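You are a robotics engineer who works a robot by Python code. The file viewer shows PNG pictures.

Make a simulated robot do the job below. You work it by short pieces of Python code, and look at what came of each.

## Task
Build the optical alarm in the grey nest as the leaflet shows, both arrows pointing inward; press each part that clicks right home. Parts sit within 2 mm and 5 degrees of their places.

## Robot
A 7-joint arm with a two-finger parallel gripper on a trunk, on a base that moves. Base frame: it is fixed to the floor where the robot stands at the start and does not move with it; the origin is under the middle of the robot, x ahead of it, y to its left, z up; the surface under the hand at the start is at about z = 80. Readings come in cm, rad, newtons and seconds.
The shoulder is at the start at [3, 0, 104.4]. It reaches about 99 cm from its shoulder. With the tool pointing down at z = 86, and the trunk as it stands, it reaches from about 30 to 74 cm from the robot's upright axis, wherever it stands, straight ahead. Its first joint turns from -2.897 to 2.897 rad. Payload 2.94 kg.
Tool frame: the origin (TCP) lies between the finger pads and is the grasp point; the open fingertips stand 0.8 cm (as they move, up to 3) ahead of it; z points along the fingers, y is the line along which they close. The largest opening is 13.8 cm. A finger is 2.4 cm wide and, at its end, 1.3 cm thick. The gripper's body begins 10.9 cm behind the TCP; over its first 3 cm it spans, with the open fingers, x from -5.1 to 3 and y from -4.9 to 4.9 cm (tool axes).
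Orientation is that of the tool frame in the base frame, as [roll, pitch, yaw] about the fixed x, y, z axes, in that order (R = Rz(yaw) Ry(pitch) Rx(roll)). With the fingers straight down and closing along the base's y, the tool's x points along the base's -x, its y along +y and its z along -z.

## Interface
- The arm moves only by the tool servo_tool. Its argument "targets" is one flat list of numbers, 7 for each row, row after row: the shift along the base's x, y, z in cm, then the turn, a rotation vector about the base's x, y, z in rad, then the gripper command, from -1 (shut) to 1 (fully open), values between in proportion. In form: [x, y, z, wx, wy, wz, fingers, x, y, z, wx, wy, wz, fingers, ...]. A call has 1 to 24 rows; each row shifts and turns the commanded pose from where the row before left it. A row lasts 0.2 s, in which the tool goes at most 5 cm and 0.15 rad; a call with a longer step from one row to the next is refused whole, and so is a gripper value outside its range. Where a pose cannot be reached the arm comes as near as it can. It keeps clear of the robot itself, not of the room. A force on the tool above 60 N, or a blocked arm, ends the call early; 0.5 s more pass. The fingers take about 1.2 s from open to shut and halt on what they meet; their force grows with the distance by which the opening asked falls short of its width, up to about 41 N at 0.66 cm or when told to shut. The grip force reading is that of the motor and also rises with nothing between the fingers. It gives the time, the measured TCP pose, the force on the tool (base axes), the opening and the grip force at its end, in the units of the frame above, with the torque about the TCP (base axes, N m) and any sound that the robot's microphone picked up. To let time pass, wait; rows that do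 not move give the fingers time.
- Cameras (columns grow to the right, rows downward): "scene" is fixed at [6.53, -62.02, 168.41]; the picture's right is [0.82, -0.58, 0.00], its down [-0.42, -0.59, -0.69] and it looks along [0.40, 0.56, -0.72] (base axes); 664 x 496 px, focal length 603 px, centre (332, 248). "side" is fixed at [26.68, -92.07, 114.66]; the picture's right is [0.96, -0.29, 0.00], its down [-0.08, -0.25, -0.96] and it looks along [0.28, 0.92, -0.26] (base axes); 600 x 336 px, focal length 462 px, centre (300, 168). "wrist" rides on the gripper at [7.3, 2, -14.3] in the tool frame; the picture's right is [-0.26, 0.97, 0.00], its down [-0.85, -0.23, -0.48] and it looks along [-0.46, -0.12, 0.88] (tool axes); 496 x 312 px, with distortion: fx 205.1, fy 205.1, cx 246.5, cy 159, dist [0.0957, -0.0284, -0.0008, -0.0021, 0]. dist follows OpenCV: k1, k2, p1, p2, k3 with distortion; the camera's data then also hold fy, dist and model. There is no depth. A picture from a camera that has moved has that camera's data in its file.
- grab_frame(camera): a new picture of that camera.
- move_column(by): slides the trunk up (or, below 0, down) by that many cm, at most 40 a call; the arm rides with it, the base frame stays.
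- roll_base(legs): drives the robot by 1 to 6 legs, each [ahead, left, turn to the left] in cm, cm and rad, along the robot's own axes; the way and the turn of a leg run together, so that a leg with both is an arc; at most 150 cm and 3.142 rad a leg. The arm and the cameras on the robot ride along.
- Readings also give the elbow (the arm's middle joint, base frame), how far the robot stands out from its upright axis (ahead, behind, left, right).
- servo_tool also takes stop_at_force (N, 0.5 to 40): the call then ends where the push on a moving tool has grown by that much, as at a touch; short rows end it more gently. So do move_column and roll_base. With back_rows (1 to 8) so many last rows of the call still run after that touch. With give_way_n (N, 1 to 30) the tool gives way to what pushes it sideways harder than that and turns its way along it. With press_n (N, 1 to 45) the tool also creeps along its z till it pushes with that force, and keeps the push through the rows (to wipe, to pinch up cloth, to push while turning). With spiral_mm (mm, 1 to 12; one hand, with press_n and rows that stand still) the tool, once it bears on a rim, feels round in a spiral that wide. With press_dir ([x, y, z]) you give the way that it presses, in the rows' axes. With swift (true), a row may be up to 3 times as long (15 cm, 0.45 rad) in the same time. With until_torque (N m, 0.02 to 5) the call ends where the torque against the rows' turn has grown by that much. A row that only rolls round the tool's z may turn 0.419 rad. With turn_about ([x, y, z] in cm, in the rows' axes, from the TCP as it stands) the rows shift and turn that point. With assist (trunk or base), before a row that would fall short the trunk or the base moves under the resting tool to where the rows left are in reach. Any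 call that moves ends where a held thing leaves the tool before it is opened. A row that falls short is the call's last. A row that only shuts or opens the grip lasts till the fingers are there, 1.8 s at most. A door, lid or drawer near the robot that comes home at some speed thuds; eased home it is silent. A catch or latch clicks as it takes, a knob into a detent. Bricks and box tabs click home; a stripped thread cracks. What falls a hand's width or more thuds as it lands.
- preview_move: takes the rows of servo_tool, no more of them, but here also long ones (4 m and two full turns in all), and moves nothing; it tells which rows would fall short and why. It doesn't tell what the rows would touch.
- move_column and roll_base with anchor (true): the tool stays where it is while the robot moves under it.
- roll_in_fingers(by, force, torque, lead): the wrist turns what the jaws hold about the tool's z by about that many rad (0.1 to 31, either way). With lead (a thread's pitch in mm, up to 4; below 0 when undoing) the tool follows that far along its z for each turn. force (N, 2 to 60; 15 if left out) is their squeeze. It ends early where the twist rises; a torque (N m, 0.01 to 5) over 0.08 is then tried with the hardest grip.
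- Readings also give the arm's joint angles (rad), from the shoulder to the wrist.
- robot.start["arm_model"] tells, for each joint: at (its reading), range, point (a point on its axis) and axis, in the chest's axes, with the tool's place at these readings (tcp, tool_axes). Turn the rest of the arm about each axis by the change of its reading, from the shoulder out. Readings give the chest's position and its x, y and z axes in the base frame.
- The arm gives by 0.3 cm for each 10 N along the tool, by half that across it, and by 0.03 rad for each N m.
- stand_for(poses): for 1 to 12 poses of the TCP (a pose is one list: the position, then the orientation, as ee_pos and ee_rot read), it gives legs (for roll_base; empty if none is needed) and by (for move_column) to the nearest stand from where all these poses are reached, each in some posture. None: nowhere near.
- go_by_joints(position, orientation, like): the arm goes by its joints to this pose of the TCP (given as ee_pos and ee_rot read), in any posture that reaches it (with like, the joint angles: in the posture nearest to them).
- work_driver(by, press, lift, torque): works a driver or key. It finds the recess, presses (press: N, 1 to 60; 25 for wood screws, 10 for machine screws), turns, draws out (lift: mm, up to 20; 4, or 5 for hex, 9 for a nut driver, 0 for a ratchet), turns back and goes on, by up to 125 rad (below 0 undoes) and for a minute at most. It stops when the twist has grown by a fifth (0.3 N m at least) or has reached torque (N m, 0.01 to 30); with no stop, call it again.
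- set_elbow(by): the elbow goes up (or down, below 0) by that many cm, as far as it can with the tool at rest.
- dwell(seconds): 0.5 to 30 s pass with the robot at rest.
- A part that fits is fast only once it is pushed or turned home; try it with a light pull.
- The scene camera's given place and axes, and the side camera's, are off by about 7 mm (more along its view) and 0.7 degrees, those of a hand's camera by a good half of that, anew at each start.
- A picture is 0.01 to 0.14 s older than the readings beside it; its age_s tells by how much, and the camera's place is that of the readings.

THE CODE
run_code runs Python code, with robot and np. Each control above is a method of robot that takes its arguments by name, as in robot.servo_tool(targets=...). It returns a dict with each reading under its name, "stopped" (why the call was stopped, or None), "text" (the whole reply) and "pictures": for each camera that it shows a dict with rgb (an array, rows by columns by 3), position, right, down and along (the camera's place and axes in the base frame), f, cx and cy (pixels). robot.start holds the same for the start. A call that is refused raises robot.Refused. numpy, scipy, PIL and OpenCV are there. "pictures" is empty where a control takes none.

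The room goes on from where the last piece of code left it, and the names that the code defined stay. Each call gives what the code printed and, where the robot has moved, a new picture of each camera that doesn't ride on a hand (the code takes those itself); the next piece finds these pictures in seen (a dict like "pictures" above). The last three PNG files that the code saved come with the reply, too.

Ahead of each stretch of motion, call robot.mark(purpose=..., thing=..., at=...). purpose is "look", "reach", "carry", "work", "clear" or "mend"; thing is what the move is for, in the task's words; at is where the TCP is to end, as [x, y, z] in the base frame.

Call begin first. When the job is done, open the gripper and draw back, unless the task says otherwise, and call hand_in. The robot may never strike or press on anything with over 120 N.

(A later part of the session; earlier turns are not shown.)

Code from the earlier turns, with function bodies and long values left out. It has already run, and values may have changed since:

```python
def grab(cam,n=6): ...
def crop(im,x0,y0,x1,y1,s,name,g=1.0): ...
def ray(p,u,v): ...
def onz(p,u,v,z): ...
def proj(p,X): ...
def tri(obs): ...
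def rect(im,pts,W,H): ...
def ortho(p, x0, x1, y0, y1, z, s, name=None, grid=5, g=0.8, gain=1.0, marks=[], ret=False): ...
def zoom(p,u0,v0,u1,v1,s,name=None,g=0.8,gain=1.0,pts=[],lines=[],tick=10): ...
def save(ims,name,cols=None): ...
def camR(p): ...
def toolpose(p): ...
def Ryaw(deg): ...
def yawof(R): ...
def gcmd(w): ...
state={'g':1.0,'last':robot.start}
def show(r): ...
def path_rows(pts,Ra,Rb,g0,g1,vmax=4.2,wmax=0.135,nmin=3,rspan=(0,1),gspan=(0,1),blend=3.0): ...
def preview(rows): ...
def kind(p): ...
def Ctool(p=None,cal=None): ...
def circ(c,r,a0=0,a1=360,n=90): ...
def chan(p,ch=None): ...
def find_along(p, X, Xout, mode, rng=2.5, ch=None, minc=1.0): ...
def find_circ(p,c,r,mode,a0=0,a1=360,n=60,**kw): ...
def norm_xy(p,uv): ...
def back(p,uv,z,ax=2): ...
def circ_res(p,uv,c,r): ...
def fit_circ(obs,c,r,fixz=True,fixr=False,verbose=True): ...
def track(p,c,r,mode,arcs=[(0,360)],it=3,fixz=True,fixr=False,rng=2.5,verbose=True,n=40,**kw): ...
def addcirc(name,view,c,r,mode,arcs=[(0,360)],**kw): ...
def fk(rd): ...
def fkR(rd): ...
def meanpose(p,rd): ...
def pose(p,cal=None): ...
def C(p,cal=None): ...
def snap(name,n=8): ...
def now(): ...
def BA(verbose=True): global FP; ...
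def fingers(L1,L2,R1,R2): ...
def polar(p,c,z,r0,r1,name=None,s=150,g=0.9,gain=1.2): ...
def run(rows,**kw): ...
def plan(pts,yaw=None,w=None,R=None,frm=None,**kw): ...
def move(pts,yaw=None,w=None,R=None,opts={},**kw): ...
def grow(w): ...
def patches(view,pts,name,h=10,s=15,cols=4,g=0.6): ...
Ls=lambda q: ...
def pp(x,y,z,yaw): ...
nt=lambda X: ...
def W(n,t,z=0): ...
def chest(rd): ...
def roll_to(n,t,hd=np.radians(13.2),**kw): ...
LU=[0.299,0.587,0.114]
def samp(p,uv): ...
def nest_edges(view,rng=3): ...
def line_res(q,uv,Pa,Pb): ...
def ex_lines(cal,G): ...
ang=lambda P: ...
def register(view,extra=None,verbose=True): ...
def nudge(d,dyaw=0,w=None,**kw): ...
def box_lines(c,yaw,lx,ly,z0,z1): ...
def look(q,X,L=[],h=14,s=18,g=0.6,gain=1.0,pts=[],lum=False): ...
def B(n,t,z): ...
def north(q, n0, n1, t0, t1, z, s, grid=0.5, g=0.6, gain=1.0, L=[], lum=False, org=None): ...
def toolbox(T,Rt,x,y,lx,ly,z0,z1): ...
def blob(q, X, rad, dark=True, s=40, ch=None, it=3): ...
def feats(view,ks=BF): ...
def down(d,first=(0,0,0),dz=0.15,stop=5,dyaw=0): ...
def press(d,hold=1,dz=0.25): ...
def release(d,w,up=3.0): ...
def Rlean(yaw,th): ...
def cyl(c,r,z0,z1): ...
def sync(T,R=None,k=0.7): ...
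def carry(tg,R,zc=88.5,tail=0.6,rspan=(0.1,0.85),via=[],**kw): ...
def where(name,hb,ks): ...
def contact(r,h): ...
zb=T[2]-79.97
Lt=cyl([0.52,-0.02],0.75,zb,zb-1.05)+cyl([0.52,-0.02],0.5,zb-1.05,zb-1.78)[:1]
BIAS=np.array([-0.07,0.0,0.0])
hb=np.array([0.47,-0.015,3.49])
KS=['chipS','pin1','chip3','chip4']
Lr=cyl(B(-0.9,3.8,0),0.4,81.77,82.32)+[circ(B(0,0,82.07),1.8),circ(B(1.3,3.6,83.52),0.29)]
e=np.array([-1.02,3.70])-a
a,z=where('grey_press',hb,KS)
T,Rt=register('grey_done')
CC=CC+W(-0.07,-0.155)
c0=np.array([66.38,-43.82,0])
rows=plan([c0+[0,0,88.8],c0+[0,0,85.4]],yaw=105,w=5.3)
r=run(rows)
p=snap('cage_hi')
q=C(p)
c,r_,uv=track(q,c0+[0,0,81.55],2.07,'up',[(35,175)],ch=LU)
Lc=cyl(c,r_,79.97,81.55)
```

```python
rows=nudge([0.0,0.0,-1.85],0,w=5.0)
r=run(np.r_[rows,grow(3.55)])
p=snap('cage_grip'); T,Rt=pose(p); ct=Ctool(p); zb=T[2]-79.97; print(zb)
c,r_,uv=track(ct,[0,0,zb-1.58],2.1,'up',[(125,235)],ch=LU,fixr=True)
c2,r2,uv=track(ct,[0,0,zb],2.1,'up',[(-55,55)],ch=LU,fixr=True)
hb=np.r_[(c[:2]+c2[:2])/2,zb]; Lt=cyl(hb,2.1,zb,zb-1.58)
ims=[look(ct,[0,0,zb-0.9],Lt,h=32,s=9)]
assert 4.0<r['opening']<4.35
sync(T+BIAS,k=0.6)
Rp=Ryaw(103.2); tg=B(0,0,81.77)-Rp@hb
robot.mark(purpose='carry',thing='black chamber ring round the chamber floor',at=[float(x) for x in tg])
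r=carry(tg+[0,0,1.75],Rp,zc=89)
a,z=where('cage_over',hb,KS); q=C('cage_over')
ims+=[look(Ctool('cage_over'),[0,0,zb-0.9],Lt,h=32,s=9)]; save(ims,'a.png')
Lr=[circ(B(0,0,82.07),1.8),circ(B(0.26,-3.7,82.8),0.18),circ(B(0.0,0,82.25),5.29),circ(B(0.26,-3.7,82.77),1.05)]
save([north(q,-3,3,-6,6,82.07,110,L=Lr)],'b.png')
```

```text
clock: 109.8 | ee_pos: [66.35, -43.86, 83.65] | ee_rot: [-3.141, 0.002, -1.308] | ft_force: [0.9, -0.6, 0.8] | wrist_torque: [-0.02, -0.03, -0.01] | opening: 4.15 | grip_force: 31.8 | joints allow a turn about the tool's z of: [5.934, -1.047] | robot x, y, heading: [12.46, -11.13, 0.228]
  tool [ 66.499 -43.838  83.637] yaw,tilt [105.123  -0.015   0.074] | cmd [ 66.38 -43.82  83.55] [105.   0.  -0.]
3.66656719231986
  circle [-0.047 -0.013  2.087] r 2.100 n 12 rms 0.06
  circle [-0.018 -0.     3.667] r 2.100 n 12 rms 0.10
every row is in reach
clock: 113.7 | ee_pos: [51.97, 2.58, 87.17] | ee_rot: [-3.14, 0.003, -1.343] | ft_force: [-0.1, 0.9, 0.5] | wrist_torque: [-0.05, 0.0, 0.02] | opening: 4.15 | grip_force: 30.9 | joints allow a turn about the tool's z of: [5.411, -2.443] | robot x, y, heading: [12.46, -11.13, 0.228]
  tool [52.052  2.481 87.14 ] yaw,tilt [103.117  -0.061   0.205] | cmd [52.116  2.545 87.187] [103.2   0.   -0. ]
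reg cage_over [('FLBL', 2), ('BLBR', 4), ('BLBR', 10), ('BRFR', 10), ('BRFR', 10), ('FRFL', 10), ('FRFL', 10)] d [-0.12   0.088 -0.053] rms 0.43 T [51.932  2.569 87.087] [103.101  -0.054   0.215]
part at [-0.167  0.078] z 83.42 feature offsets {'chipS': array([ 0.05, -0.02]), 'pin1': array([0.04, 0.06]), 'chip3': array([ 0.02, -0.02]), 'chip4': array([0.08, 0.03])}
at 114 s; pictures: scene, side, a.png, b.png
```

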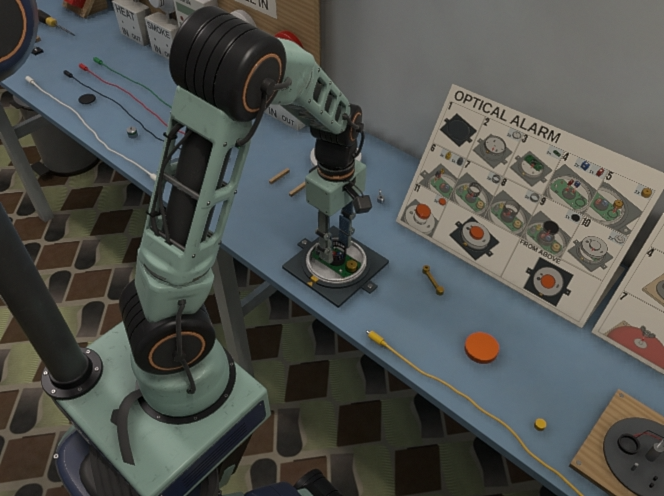

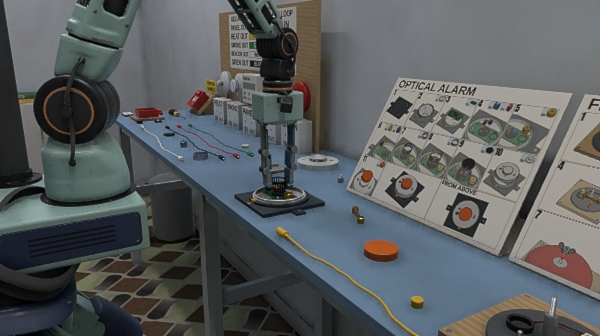

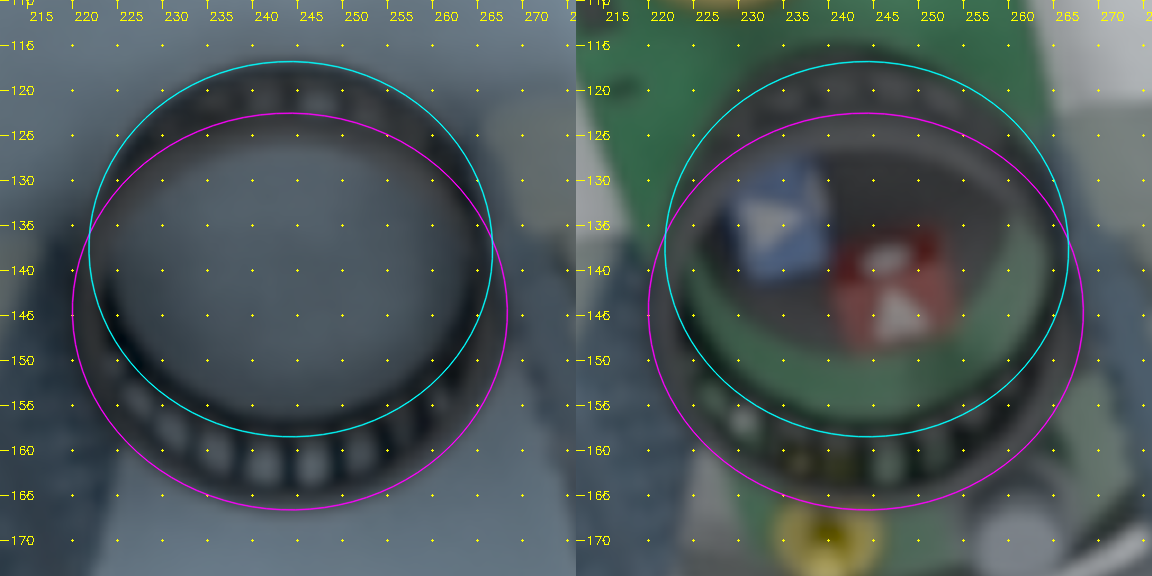

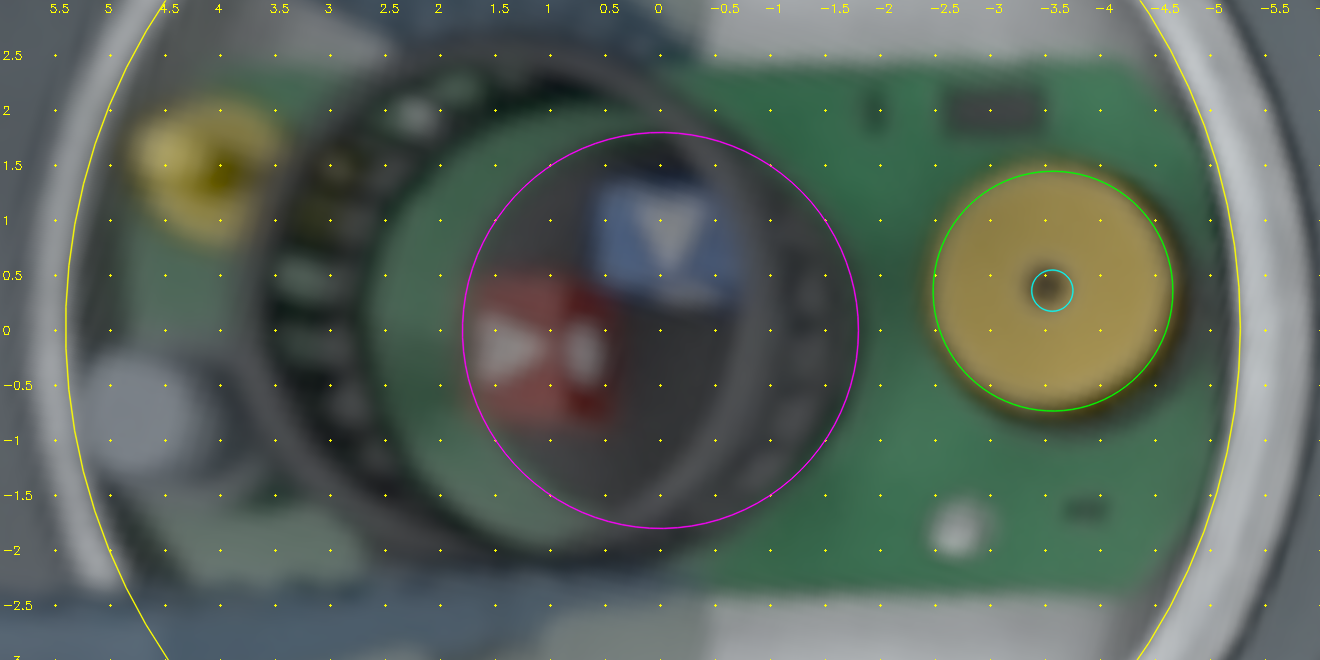

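```python
r=run(nudge([W(0.1,-0.04,-0.3),W(0.11,-0.04,-1.12)],0,nmin=3,blend=0.1))
a,z=where('cage_near',hb,['chipS','pin1','chip3'])
e=np.array([0.02,0.01])-a; print('err',e)
if np.linalg.norm(e)<0.16:
    r=down(z-81.77+0.7,W(e[0]*0.75,e[1]*0.75,-0.04),dz=0.12,stop=5)
    a,z=where('cage_in',hb,['chipS','pin1','chip3']); q=C('cage_in')
    save([look(q,B(0,0,82.8),Lr[:1],h=32,s=9),look(Ctool('cage_in'),[0,0,zb-0.9],Lt,h=32,s=9)],'a.png')
```

```text
clock: 114.6 | ee_pos: [52.1, 2.63, 85.96] | ee_rot: [-3.14, 0.003, -1.344] | ft_force: [-0.3, -0.2, -0.4] | wrist_torque: [0.0, -0.02, 0.02] | opening: 4.15 | grip_force: 31.5 | joints allow a turn about the tool's z of: [5.411, -2.443] | robot x, y, heading: [12.46, -11.13, 0.228]
  tool [52.192  2.54  85.905] yaw,tilt [102.983  -0.026   0.244] | cmd [52.232  2.531 86.067] [103.2   0.   -0. ]
reg cage_near [('FLBL', 2), ('BLBR', 4), ('BLBR', 10), ('BRFR', 10), ('BRFR', 10), ('FRFL', 10), ('FRFL', 10)] d [-0.078  0.009 -0.047] rms 0.64 T [52.115  2.55  85.858] [103.003  -0.024   0.237]
part at [0.005 0.019] z 82.19 feature offsets {'chipS': array([ 0.06, -0.01]), 'pin1': array([0.05, 0.  ]), 'chip3': array([-0.07, -0.09])}
err [ 0.015 -0.009]
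clock: 117.0 | ee_pos: [52.21, 2.6, 85.52] | ee_rot: [-3.14, 0.003, -1.343] | ft_force: [-0.2, 1.1, 0.5] | wrist_torque: [-0.05, 0.0, 0.0] | opening: 4.15 | grip_force: 31.6 | joints allow a turn about the tool's z of: [5.411, -2.443] | robot x, y, heading: [12.46, -11.13, 0.228] | heard: snap | stopped in row 9: the force on the tool changed by as much as was asked; the commanded pose now lies on the row's line, as far along as the tool got
STOPPED stopped in row 9: the force on the tool changed by as much as was asked; the commanded pose now lies on the row's line, as far along as the tool got
  tool [52.272  2.546 85.483] yaw,tilt [103.11   -0.031   0.157] | cmd [52.245  2.527 84.905] [103.2   0.   -0. ]
reg cage_in [('FLBL', 2), ('BLBR', 4), ('BLBR', 10), ('BRFR', 10), ('BRFR', 10), ('FRFL', 10), ('FRFL', 10)] d [-0.13   0.055 -0.075] rms 0.50 T [52.141  2.601 85.408] [103.111  -0.023   0.155]
part at [0.041 0.058] z 81.74 feature offsets {'chipS': array([ 0.07, -0.  ]), 'pin1': array([0.07, 0.04]), 'chip3': array([-0.02, -0.07])}
at 117 s; pictures: scene, side, a.png
```

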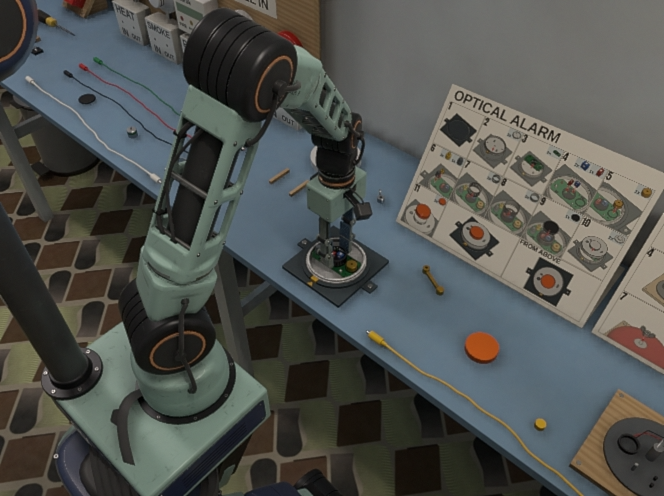

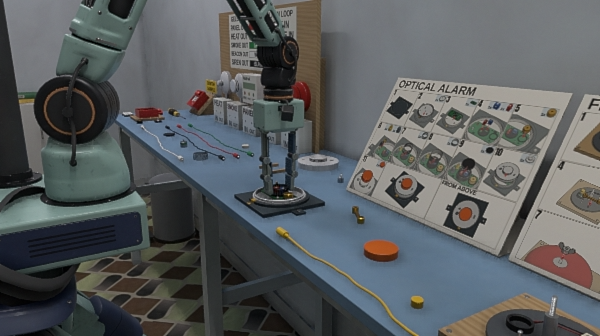

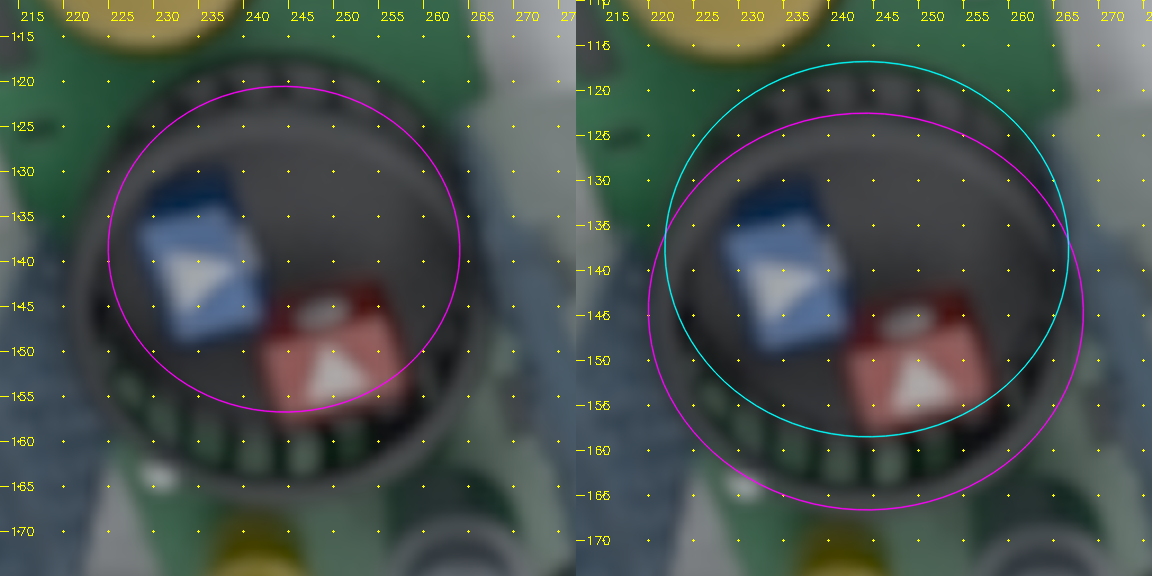

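```python
robot.mark(purpose='work',thing='press the chamber ring home',at=[52.14,2.6,85.4])
r=press(0.55)
robot.mark(purpose='clear',thing='chamber ring',at=[52.14,2.6,88.8])
r=release(0.52,4.9,3.4)
p=snap('cage_done'); T,Rt=register('cage_done'); q=C(p); sync(T,Rt); print(feats('cage_done',KS))
c,r_,uv=track(q,B(0,0,83.35),2.1,'up',[(35,175)],ch=LU,fixr=True); print(nt(c-CC))
c,r_,uv=track(q,B(0,0,81.77),2.1,'up',[(215,345)],ch=LU,fixr=True); print(nt(c-CC))
m0=np.array([39.49,48.29,0])
def fing_foot(c,yaw,w,z): 
    R=Ryaw(yaw); return [np.array([c[0],c[1],z])+np.array([[x,s*y,0] for x,y in((1.2,w/2),(1.2,w/2+1.3),(-1.2,w/2+1.3),(-1.2,w/2),(1.2,w/2))])@R.T for s in(1,-1)]
save([north(q,-3,3,-6,6,83.35,110)],'a.png')
save([north(C(v),-8,8,-8,8,80.6,40,grid=2,org=m0,L=fing_foot(m0,103,5.3,80.6)) for v in('rolled1','start')],'b.png')
```

```text
clock: 117.8 | ee_pos: [52.23, 2.63, 85.51] | ee_rot: [-3.14, 0.001, -1.343] | ft_force: [-2.5, -1.5, 13.2] | wrist_torque: [-0.05, 0.11, -0.01] | opening: 4.15 | grip_force: 31.3 | joints allow a turn about the tool's z of: [5.411, -2.443] | robot x, y, heading: [12.46, -11.13, 0.228]
  tool [52.2    2.571 85.439] yaw,tilt [103.137  -0.04    0.103] | cmd [52.272  2.546 84.933] [103.11   -0.031   0.157]
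clock: 119.4 | ee_pos: [52.07, 2.6, 88.73] | ee_rot: [-3.139, 0.003, -1.343] | ft_force: [-0.2, 0.0, 1.5] | wrist_torque: [0.0, -0.02, 0.0] | opening: 4.83 | grip_force: 0.0 | joints allow a turn about the tool's z of: [4.538, -2.443] | robot x, y, heading: [12.46, -11.13, 0.228]
  tool [52.109  2.488 88.723] yaw,tilt [103.063  -0.106   0.215] | cmd [52.272  2.546 88.853] [103.11   -0.031   0.157]
reg cage_done [('BLBR', 10), ('BRFR', 9), ('BRFR', 10), ('FRFL', 10), ('FRFL', 8)] d [-0.037  0.058 -0.026] rms 0.26 T [52.071  2.546 88.697] [103.07   -0.102   0.22 ]
{'chipS': array([-1.622, -3.803]), 'pin1': array([-1.792, -2.704]), 'chip3': array([ 2.19 , -3.031]), 'chip4': array([ 2.083, -1.864])}
  circle [52.361  2.453 83.35 ] r 2.100 n 15 rms 0.50
[ 0.211 -0.177]
  circle [52.139  2.597 81.77 ] r 2.100 n 11 rms 0.18
[0.028 0.014]
at 119 s; pictures: scene, side, a.png, b.png
```

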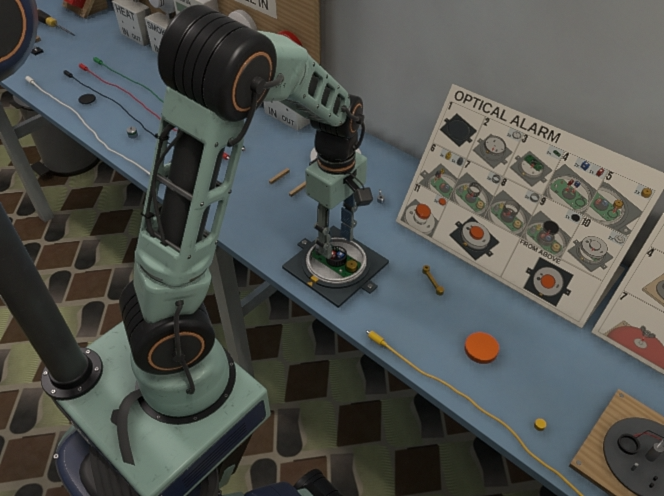

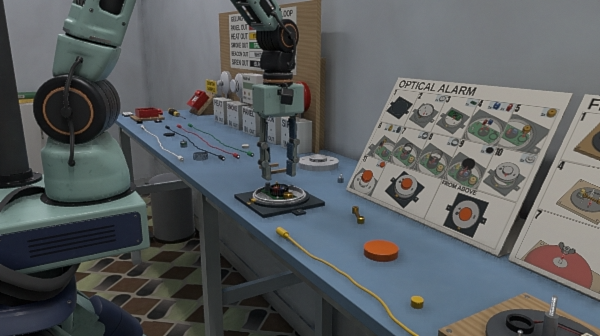

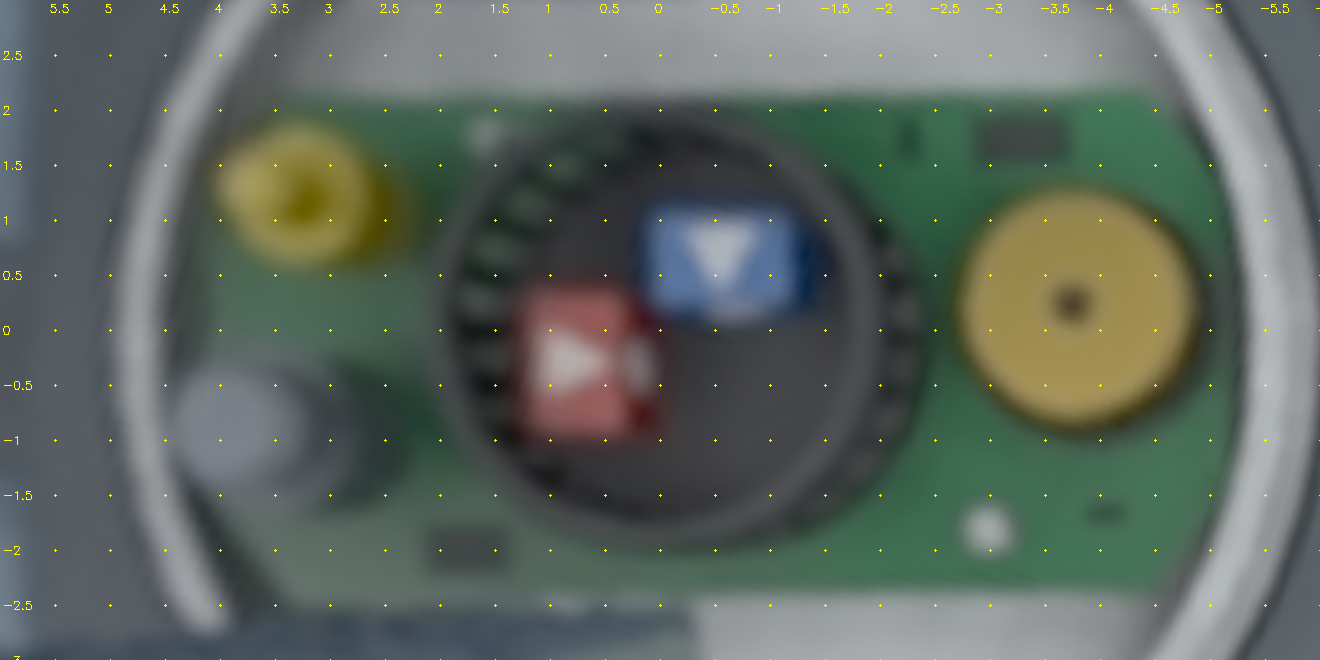

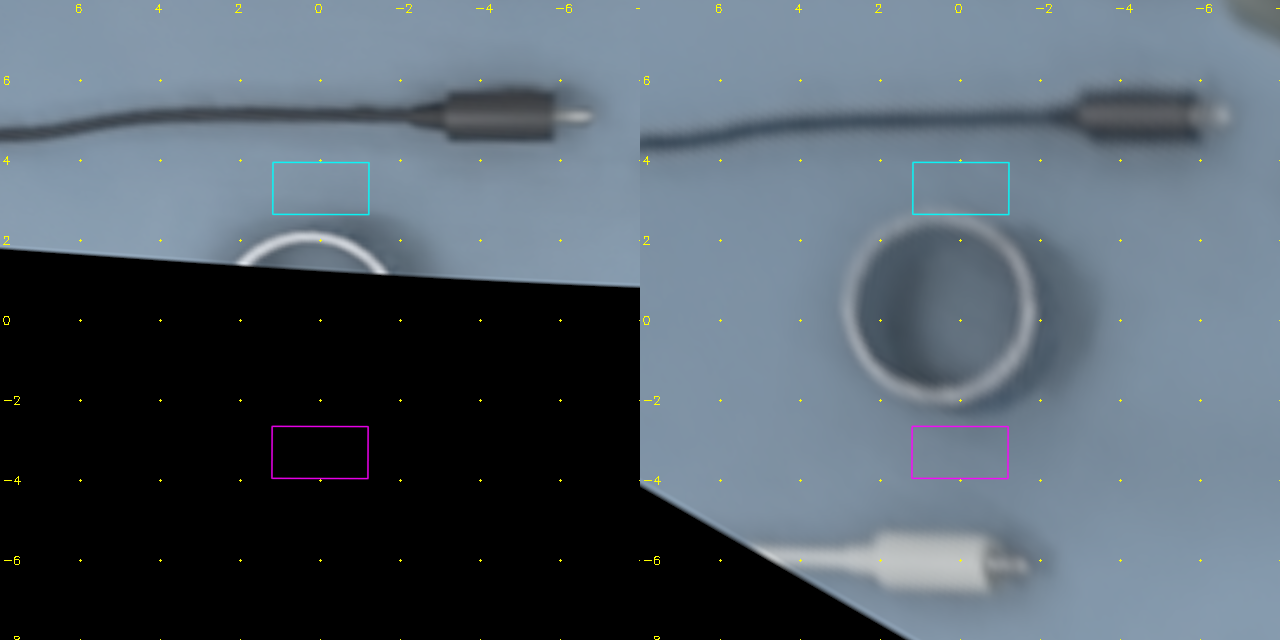

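```python
robot.mark(purpose='reach',thing='mesh insect screen ring',at=[39.49,48.29,83.65])
rows=plan([m0+[0,0,88.8],m0+[0,0,85.5]],yaw=103.2,w=5.6); preview(rows); r=run(rows)
p=snap('mesh_hi'); q=C(p)
c,r_,uv=track(q,m0+[0,0,81.72],2.19,'ridge',ch=LU); mc=c
track(q,m0+[0,0,81.72],2.19,'ridge',ch=LU,fixz=False,fixr=True)
Lc=cyl(c,2.25,79.97,81.72)
save([look(q,m0+[0,0,80.8],L_,h=34,s=10) for L_ in(Lc,[])],'b.png')
```

```text
every row is in reach
clock: 122.8 | ee_pos: [39.31, 48.54, 85.37] | ee_rot: [3.137, 0.003, -1.337] | ft_force: [-0.3, -0.2, -0.4] | wrist_torque: [-0.01, -0.02, -0.01] | opening: 5.46 | grip_force: 0.1 | joints allow a turn about the tool's z of: [3.84, -2.793] | robot x, y, heading: [12.46, -11.13, 0.228]
  tool [39.336 48.51  85.261] yaw,tilt [103.448   0.231   0.052] | cmd [39.49 48.29 85.5 ] [103.2   0.   -0. ]
  circle [39.471 48.296 81.72 ] r 2.181 n 40 rms 0.05
  circle [39.473 48.325 81.649] r 2.190 n 40 rms 0.05
at 123 s; pictures: scene, side, b.png
```

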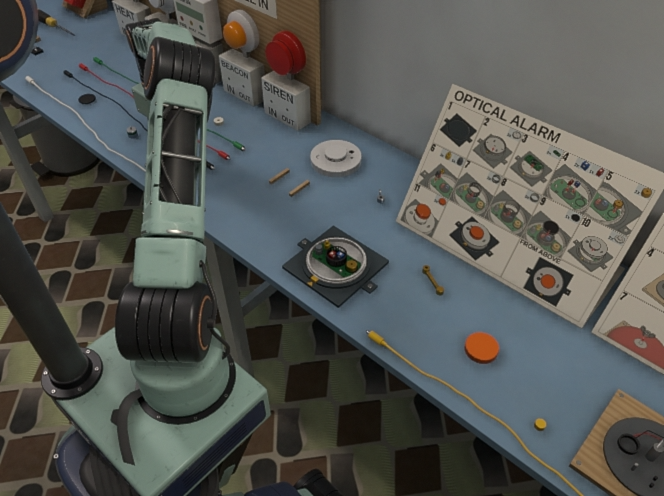

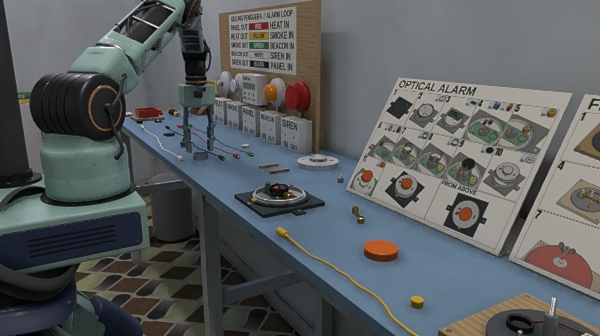

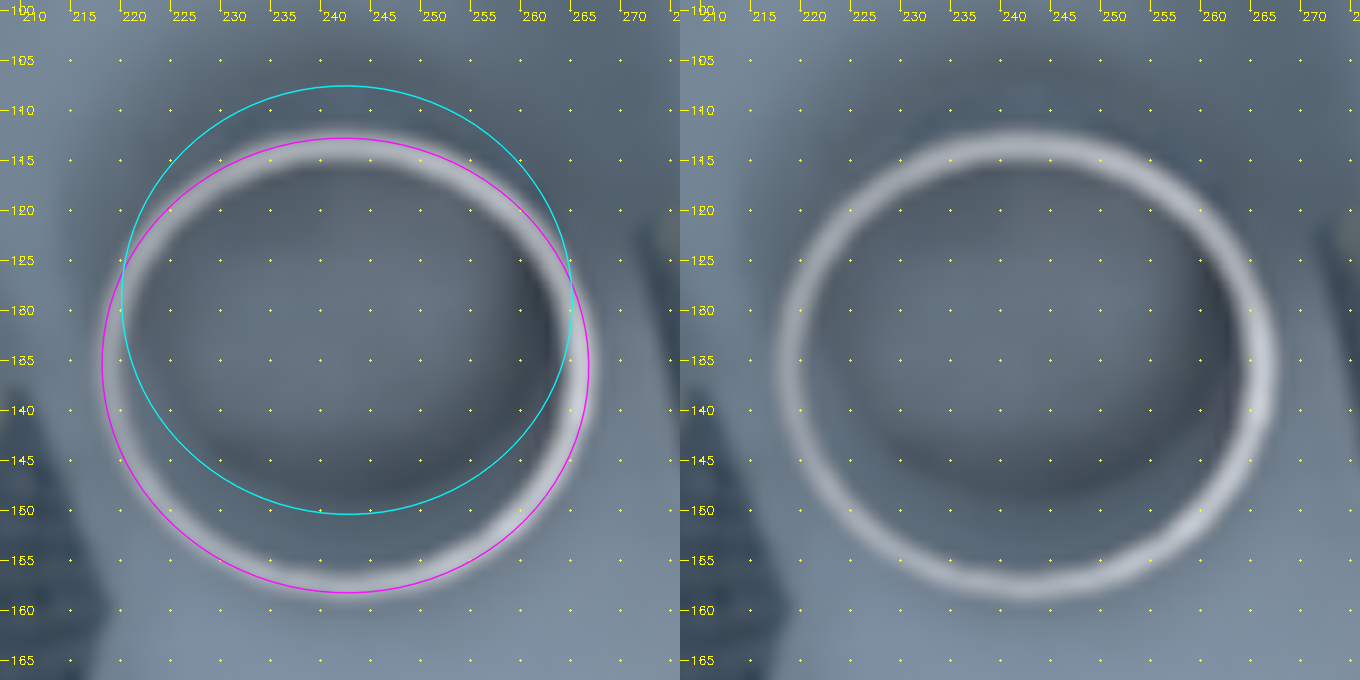

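```python
rows=nudge([0.07,-0.1,-1.75],0,w=5.3)
r=run(np.r_[rows,grow(4.0)])
p=snap('mesh_grip'); T,Rt=pose(p); ct=Ctool(p); zb=T[2]-79.97; print(zb)
c,r_,uv=track(ct,[0,0,zb-1.72],2.185,'ridge',[(-65,55),(110,260)],ch=LU,fixr=True,fixz=False)
zb=(zb+c[2]+1.72)/2
c,r_,uv=track(ct,[0,0,zb-1.72],2.185,'ridge',[(-65,55),(110,260)],ch=LU,fixr=True)
hb=np.r_[c[:2],zb]; Lt=cyl(hb,2.28,zb,zb-1.72); print(hb)
ims=[look(ct,[0,0,zb-0.9],Lt,h=34,s=9)]
assert 4.35<r['opening']<4.8
sync(T+BIAS,k=0.6)
Rp=Ryaw(103.2); tg=B(0.04,0.02,81.77)-Rp@hb
robot.mark(purpose='carry',thing='mesh ring over the chamber ring',at=[float(x) for x in tg])
r=carry(tg+[0,0,2.35],Rp,zc=89.5)
a,z=where('mesh_over',hb,KS); q=C('mesh_over')
track(Ctool('mesh_over'),[0,0,zb-1.72],2.185,'ridge',[(-65,55),(110,260)],ch=LU,fixr=True)
Lr=[circ(B(0.04,0.02,83.35),2.08),circ(B(0.04,0.02,81.77),2.08)]
ims+=[look(q,B(0,0,84),Lr,h=34,s=9)]; save(ims,'a.png')
c,r_,uv=track(q,B(0,0,81.77),2.1,'up',[(215,345)],ch=LU,fixr=True); print(nt(c-CC))
```

```text
clock: 124.3 | ee_pos: [39.43, 48.28, 83.56] | ee_rot: [3.137, 0.003, -1.337] | ft_force: [0.3, 1.1, -0.3] | wrist_torque: [0.01, 0.05, 0.01] | opening: 4.51 | grip_force: 23.6 | joints allow a turn about the tool's z of: [4.014, -2.793] | robot x, y, heading: [12.46, -11.13, 0.228]
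  tool [39.497 48.226 83.542] yaw,tilt [103.407   0.244   0.091] | cmd [39.56 48.19 83.75] [103.2   0.   -0. ]
3.5716493646441023
  circle [-0.086  0.003  1.834] r 2.185 n 29 rms 0.07
  circle [-0.09   0.001  1.843] r 2.185 n 29 rms 0.07
[-0.09   0.001  3.563]
every row is in reach
clock: 128.4 | ee_pos: [52.4, 2.49, 87.6] | ee_rot: [3.137, 0.003, -1.337] | ft_force: [-0.2, 0.7, -1.1] | wrist_torque: [0.01, -0.01, -0.03] | opening: 4.51 | grip_force: 24.1 | joints allow a turn about the tool's z of: [5.411, -2.443] | robot x, y, heading: [12.46, -11.13, 0.228]
  tool [52.415  2.477 87.608] yaw,tilt [103.408   0.238   0.06 ] | cmd [52.171  2.519 87.683] [103.2   0.   -0. ]
reg mesh_over [('BLBR', 10), ('BRFR', 10), ('BRFR', 10), ('FRFL', 10), ('FRFL', 10)] d [-0.088  0.057  0.008] rms 0.29 T [52.327  2.533 87.615] [103.414   0.242   0.059]
part at [0.181 0.005] z 84.05 feature offsets {'chipS': array([ 0.06, -0.  ]), 'pin1': array([0.06, 0.08]), 'chip3': array([ 0.06, -0.02]), 'chip4': array([0.05, 0.03])}
  circle [-0.094  0.     1.843] r 2.185 n 29 rms 0.11
  circle [52.185  2.582 81.77 ] r 2.100 n 10 rms 0.42
[ 0.069 -0.012]
at 128 s; pictures: scene, side, a.png
```

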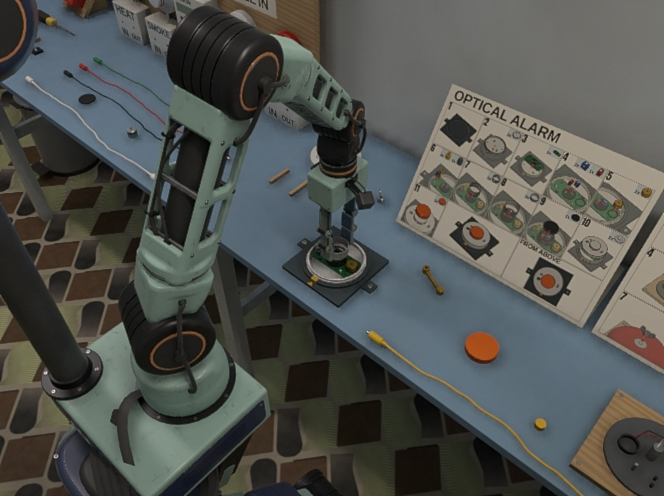

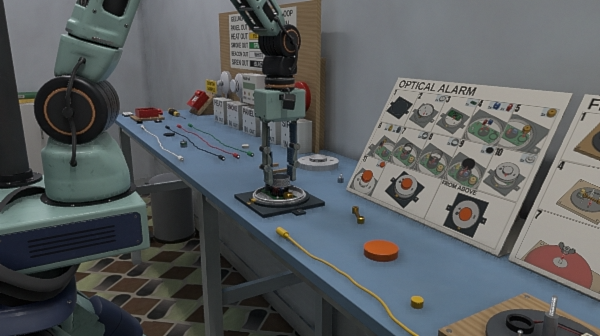

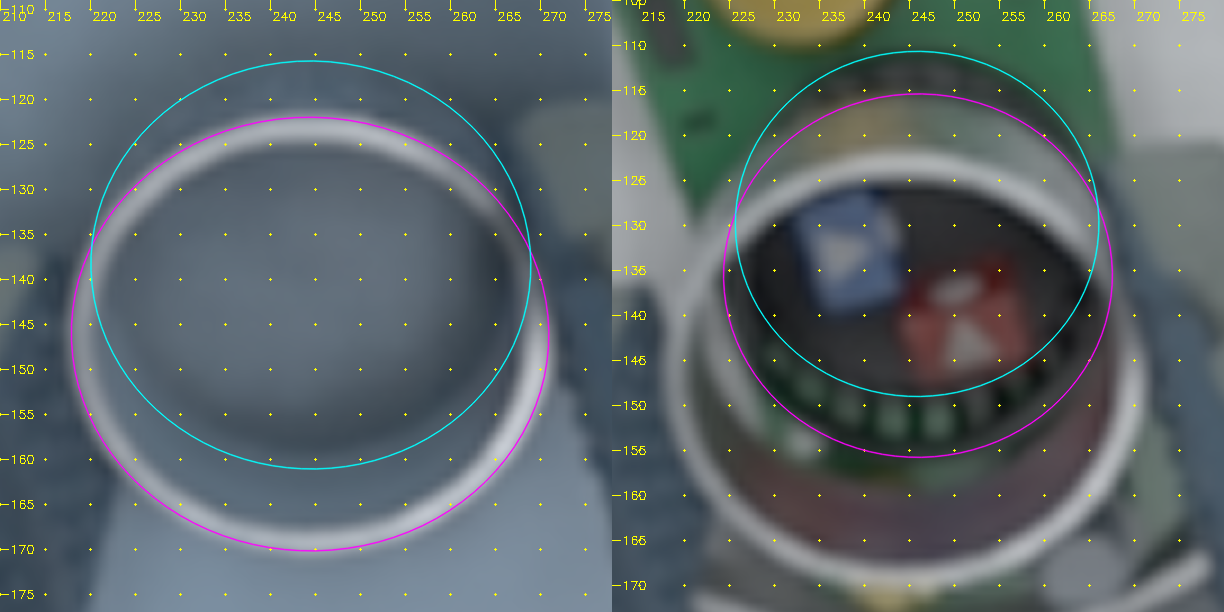

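```python
r=run(nudge(W(-0.05,0.0,-0.5),0,nmin=2))
a,z=where('mesh_near',hb,KS); q=C('mesh_near')
c,r_,uv=track(q,B(0,0,81.77),2.1,'up',[(230,335)],ch=LU,fixr=True); print(nt(c-CC))
e=np.array([0.04,0.02])-a; print('err',e)
save([look(q,B(0,0,84),Lr,h=34,s=9),look(q,B(0,0,84),h=34,s=9)],'a.png')
```

```text
clock: 129.2 | ee_pos: [52.13, 2.3, 87.32] | ee_rot: [3.137, 0.003, -1.337] | ft_force: [0.0, -0.4, 0.7] | wrist_torque: [-0.02, 0.01, 0.02] | opening: 4.51 | grip_force: 23.8 | joints allow a turn about the tool's z of: [5.411, -2.443] | robot x, y, heading: [12.46, -11.13, 0.228]
  tool [52.277  2.355 87.238] yaw,tilt [103.393   0.217   0.087] | cmd [52.123  2.508 87.183] [103.2   0.   -0. ]
reg mesh_near [('BLBR', 10), ('BRFR', 10), ('BRFR', 10), ('FRFL', 10), ('FRFL', 10)] d [-0.049  0.067 -0.031] rms 0.24 T [52.229  2.422 87.207] [103.392   0.221   0.089]
part at [ 0.061 -0.079] z 83.65 feature offsets {'chipS': array([0.06, 0.02]), 'pin1': array([0.06, 0.04]), 'chip3': array([ 0.02, -0.04]), 'chip4': array([0.09, 0.03])}
  circle [52.302  2.542 81.77 ] r 2.100 n 8 rms 0.43
[ 0.174 -0.077]
err [-0.021  0.099]
at 129 s; pictures: scene, side, a.png
```

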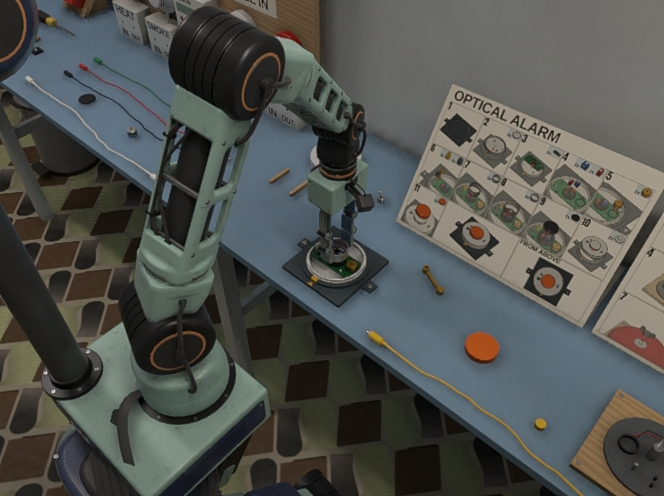

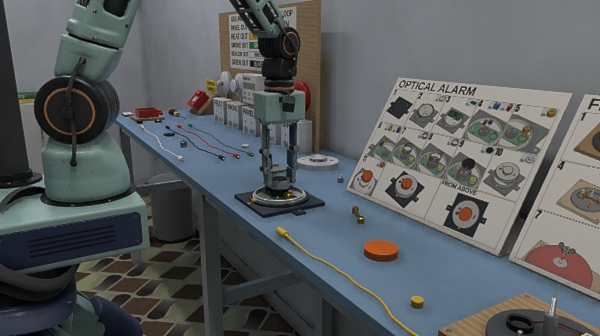

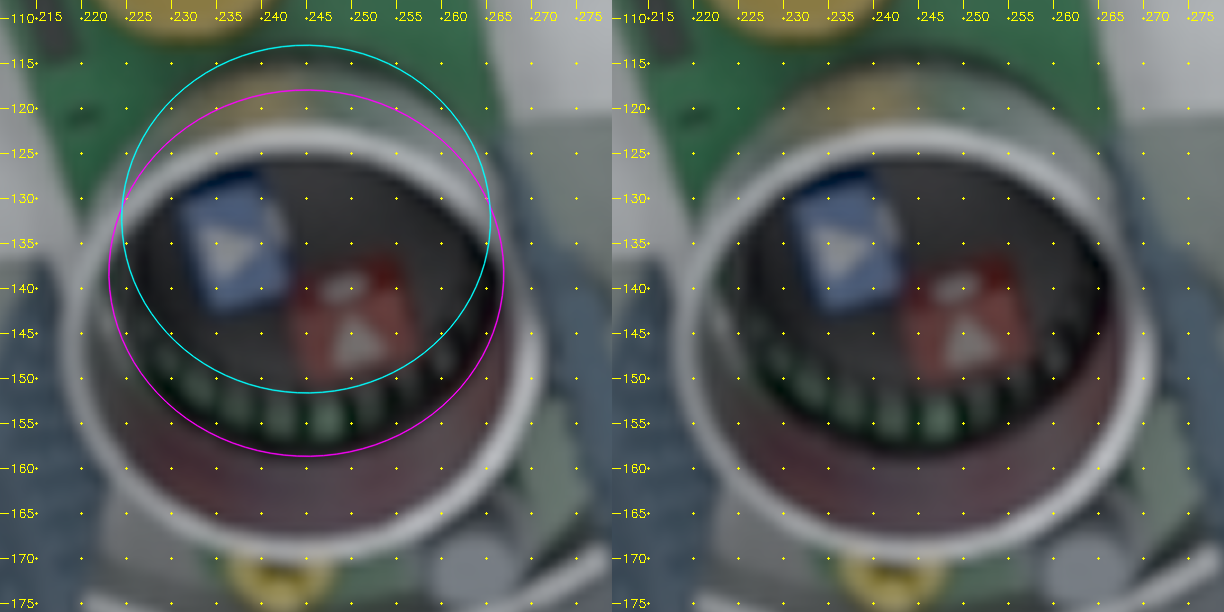

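```python
g=state['g']; d=W(-0.015,0.085,-0.04)
rows=[[d[0],d[1],d[2],0,0,0,g]]+[[0,0,-0.1,0,0,0,g]]*5+[[0,0,-0.25,0,0,0,g]]*4+[[0,0,-0.13,0,0,0,g]]*8
r=run(rows,stop_at_force=4)
a,z=where('mesh_in',hb,KS); q=C('mesh_in')
track(Ctool('mesh_in'),[0,0,zb-1.72],2.185,'ridge',[(-65,55),(110,260)],ch=LU,fixr=True,fixz=False)
save([look(q,B(0,0,83),Lr,h=34,s=9),look(q,B(0,0,83),h=34,s=9)],'a.png')
```

```text
clock: 132.8 | ee_pos: [52.14, 2.57, 85.46] | ee_rot: [3.137, 0.003, -1.337] | ft_force: [0.3, -0.3, 0.5] | wrist_torque: [-0.02, 0.01, -0.01] | opening: 4.51 | grip_force: 23.6 | joints allow a turn about the tool's z of: [5.411, -2.443] | robot x, y, heading: [12.46, -11.13, 0.228] | stopped in row 15: the force on the tool changed by as much as was asked; the commanded pose now lies on the row's line, as far along as the tool got
STOPPED stopped in row 15: the force on the tool changed by as much as was asked; the commanded pose now lies on the row's line, as far along as the tool got
  tool [52.164  2.536 85.334] yaw,tilt [103.433   0.318   0.004] | cmd [52.089  2.587 84.603] [103.2   0.   -0. ]
reg mesh_in [('FLBL', 2), ('BLBR', 3), ('BLBR', 10), ('BRFR', 10), ('BRFR', 10), ('FRFL', 10), ('FRFL', 10)] d [0.025 0.055 0.014] rms 0.29 T [52.189  2.591 85.348] [103.43    0.313   0.001]
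part at [0.054 0.09 ] z 81.79 feature offsets {'chipS': array([0.08, 0.04]), 'pin1': array([0.09, 0.02]), 'chip3': array([-0.22, -0.15]), 'chip4': array([0.11, 0.08])}
  circle [-0.09   0.003  1.84 ] r 2.185 n 29 rms 0.07
at 133 s; pictures: scene, side, a.png
```

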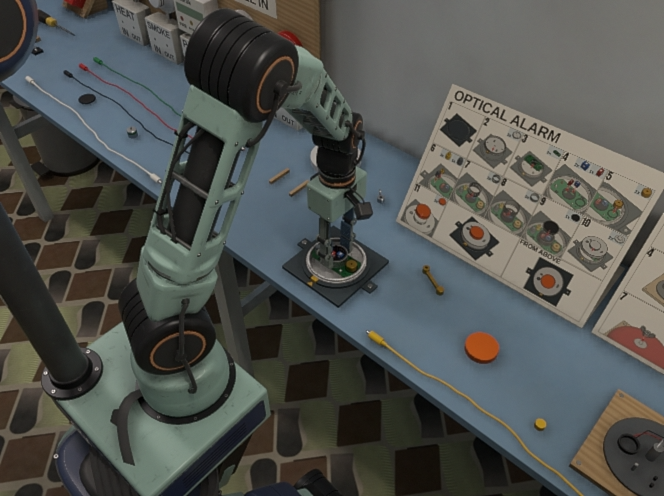

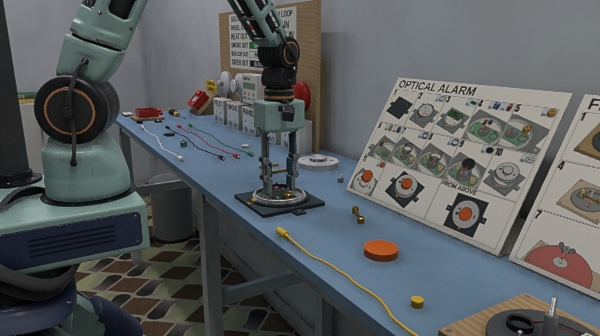

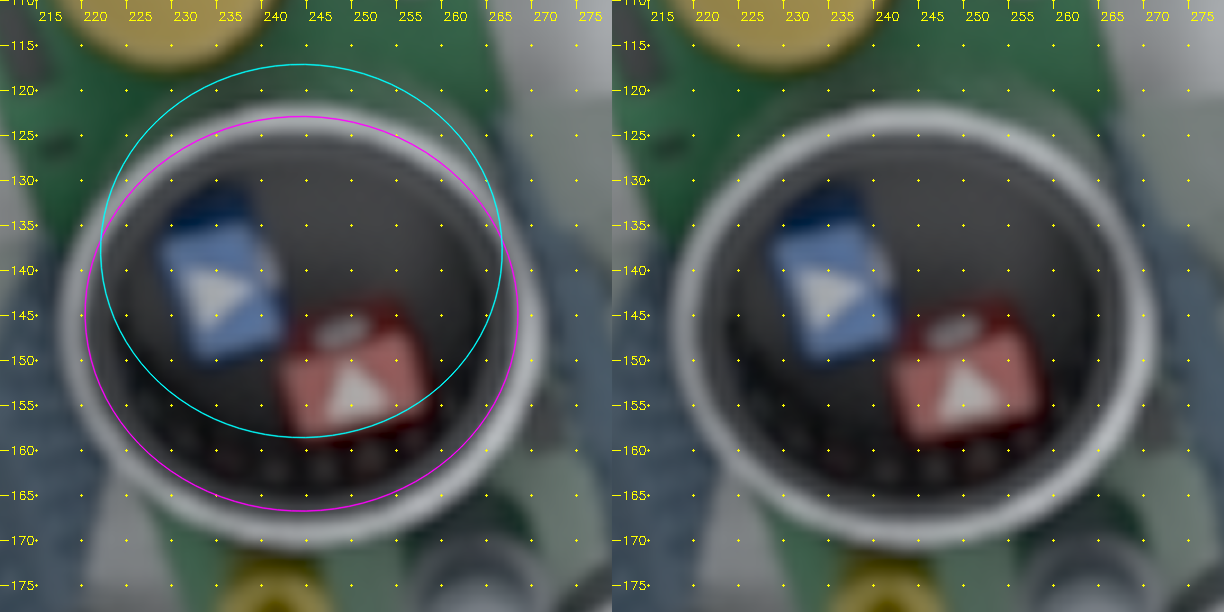

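```python
robot.mark(purpose='work',thing='seat the mesh ring',at=[52.18,2.58,85.3])
r=press(0.55,hold=2); contact(r,3.56)
a,z=where('mesh_press',hb,KS)
robot.mark(purpose='clear',thing='mesh ring',at=[52.18,2.58,89.5])
r=release(0.52,5.3,4.2)
p=snap('mesh_done'); T,Rt=register('mesh_done'); q=C(p); sync(T,Rt); print(feats('mesh_done',KS))
c,r_,uv=track(q,B(0,0,83.49),2.185,'ridge',ch=LU,fixr=True,fixz=False); print(nt(c-CC))
c,r_,uv=track(q,B(0,0,83.49),2.185,'ridge',ch=LU,fixr=True); print(nt(c-CC)); MC=c.copy()
save([north(q,-3,3,-6,6,83.49,110)],'a.png')
l0=np.array([31.87,88.64,0]); Ll=cyl(l0,2.17,80.3,80.67)+[circ(l0+[0,0,79.97],1.8)]
save([look(C('board_hi'),l0+[0,0,80.4],h=28,s=10,g=0.5),look(C('board_lo'),l0+[0,0,80.4],h=28,s=10,g=0.5),look(C('side'),l0+[0,0,80.4],h=14,s=20,g=0.5),
      look(C('board_hi'),l0+[0,0,80.4],Ll,h=28,s=10,g=0.5),look(C('board_lo'),l0+[0,0,80.4],Ll,h=28,s=10,g=0.5),look(C('side'),l0+[0,0,80.4],Ll,h=14,s=20,g=0.5)],'b.png',3)
```

```text
clock: 133.8 | ee_pos: [52.14, 2.57, 85.46] | ee_rot: [3.139, 0.003, -1.337] | ft_force: [-1.2, -0.6, 14.1] | mean force: [-1.4, -0.91, 13.23] | wrist_torque: [-0.01, 0.14, 0.01] | opening: 4.51 | grip_force: 23.7 | joints allow a turn about the tool's z of: [5.411, -2.443] | robot x, y, heading: [12.46, -11.13, 0.228]
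  tool [52.168  2.535 85.309] yaw,tilt [103.406   0.223   0.063] | cmd [52.164  2.536 84.784] [103.433   0.318   0.004]
contact offset n,t [-0.625  0.32 ]
reg mesh_press [('FLBL', 2), ('BLBR', 3), ('BLBR', 10), ('BRFR', 10), ('BRFR', 10), ('FRFL', 10), ('FRFL', 10)] d [0.016 0.054 0.032] rms 0.30 T [52.184  2.589 85.341] [103.422   0.22    0.059]
part at [0.056 0.092] z 81.78 feature offsets {'chipS': array([0.08, 0.04]), 'pin1': array([0.1 , 0.03]), 'chip3': array([-0.16, -0.14]), 'chip4': array([0.09, 0.07])}
clock: 135.5 | ee_pos: [52.26, 2.59, 89.87] | ee_rot: [3.139, 0.003, -1.337] | ft_force: [0.4, -0.2, 0.3] | wrist_torque: [0.02, 0.05, 0.03] | opening: 5.3 | grip_force: 0.0 | joints allow a turn about the tool's z of: [4.538, -2.443] | robot x, y, heading: [12.46, -11.13, 0.228]
  tool [52.239  2.519 89.722] yaw,tilt [103.429   0.133   0.062] | cmd [52.164  2.536 89.504] [103.433   0.318   0.004]
reg mesh_done [('FLBL', 2), ('BLBR', 2), ('BLBR', 10), ('BRFR', 10), ('BRFR', 10), ('FRFL', 10), ('FRFL', 8)] d [-0.032  0.073 -0.07 ] rms 0.29 T [52.206  2.591 89.652] [103.424   0.137   0.067]
{'chipS': array([-1.579, -3.766]), 'pin1': array([-1.774, -2.694]), 'chip3': array([ 2.205, -3.024]), 'chip4': array([ 2.09 , -1.824])}
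  circle [52.187  2.667 83.483] r 2.185 n 40 rms 0.07
[0.091 0.071]
  circle [52.188  2.665 83.49 ] r 2.185 n 40 rms 0.07
[0.092 0.069]
at 135 s; pictures: scene, side, a.png, b.png
```

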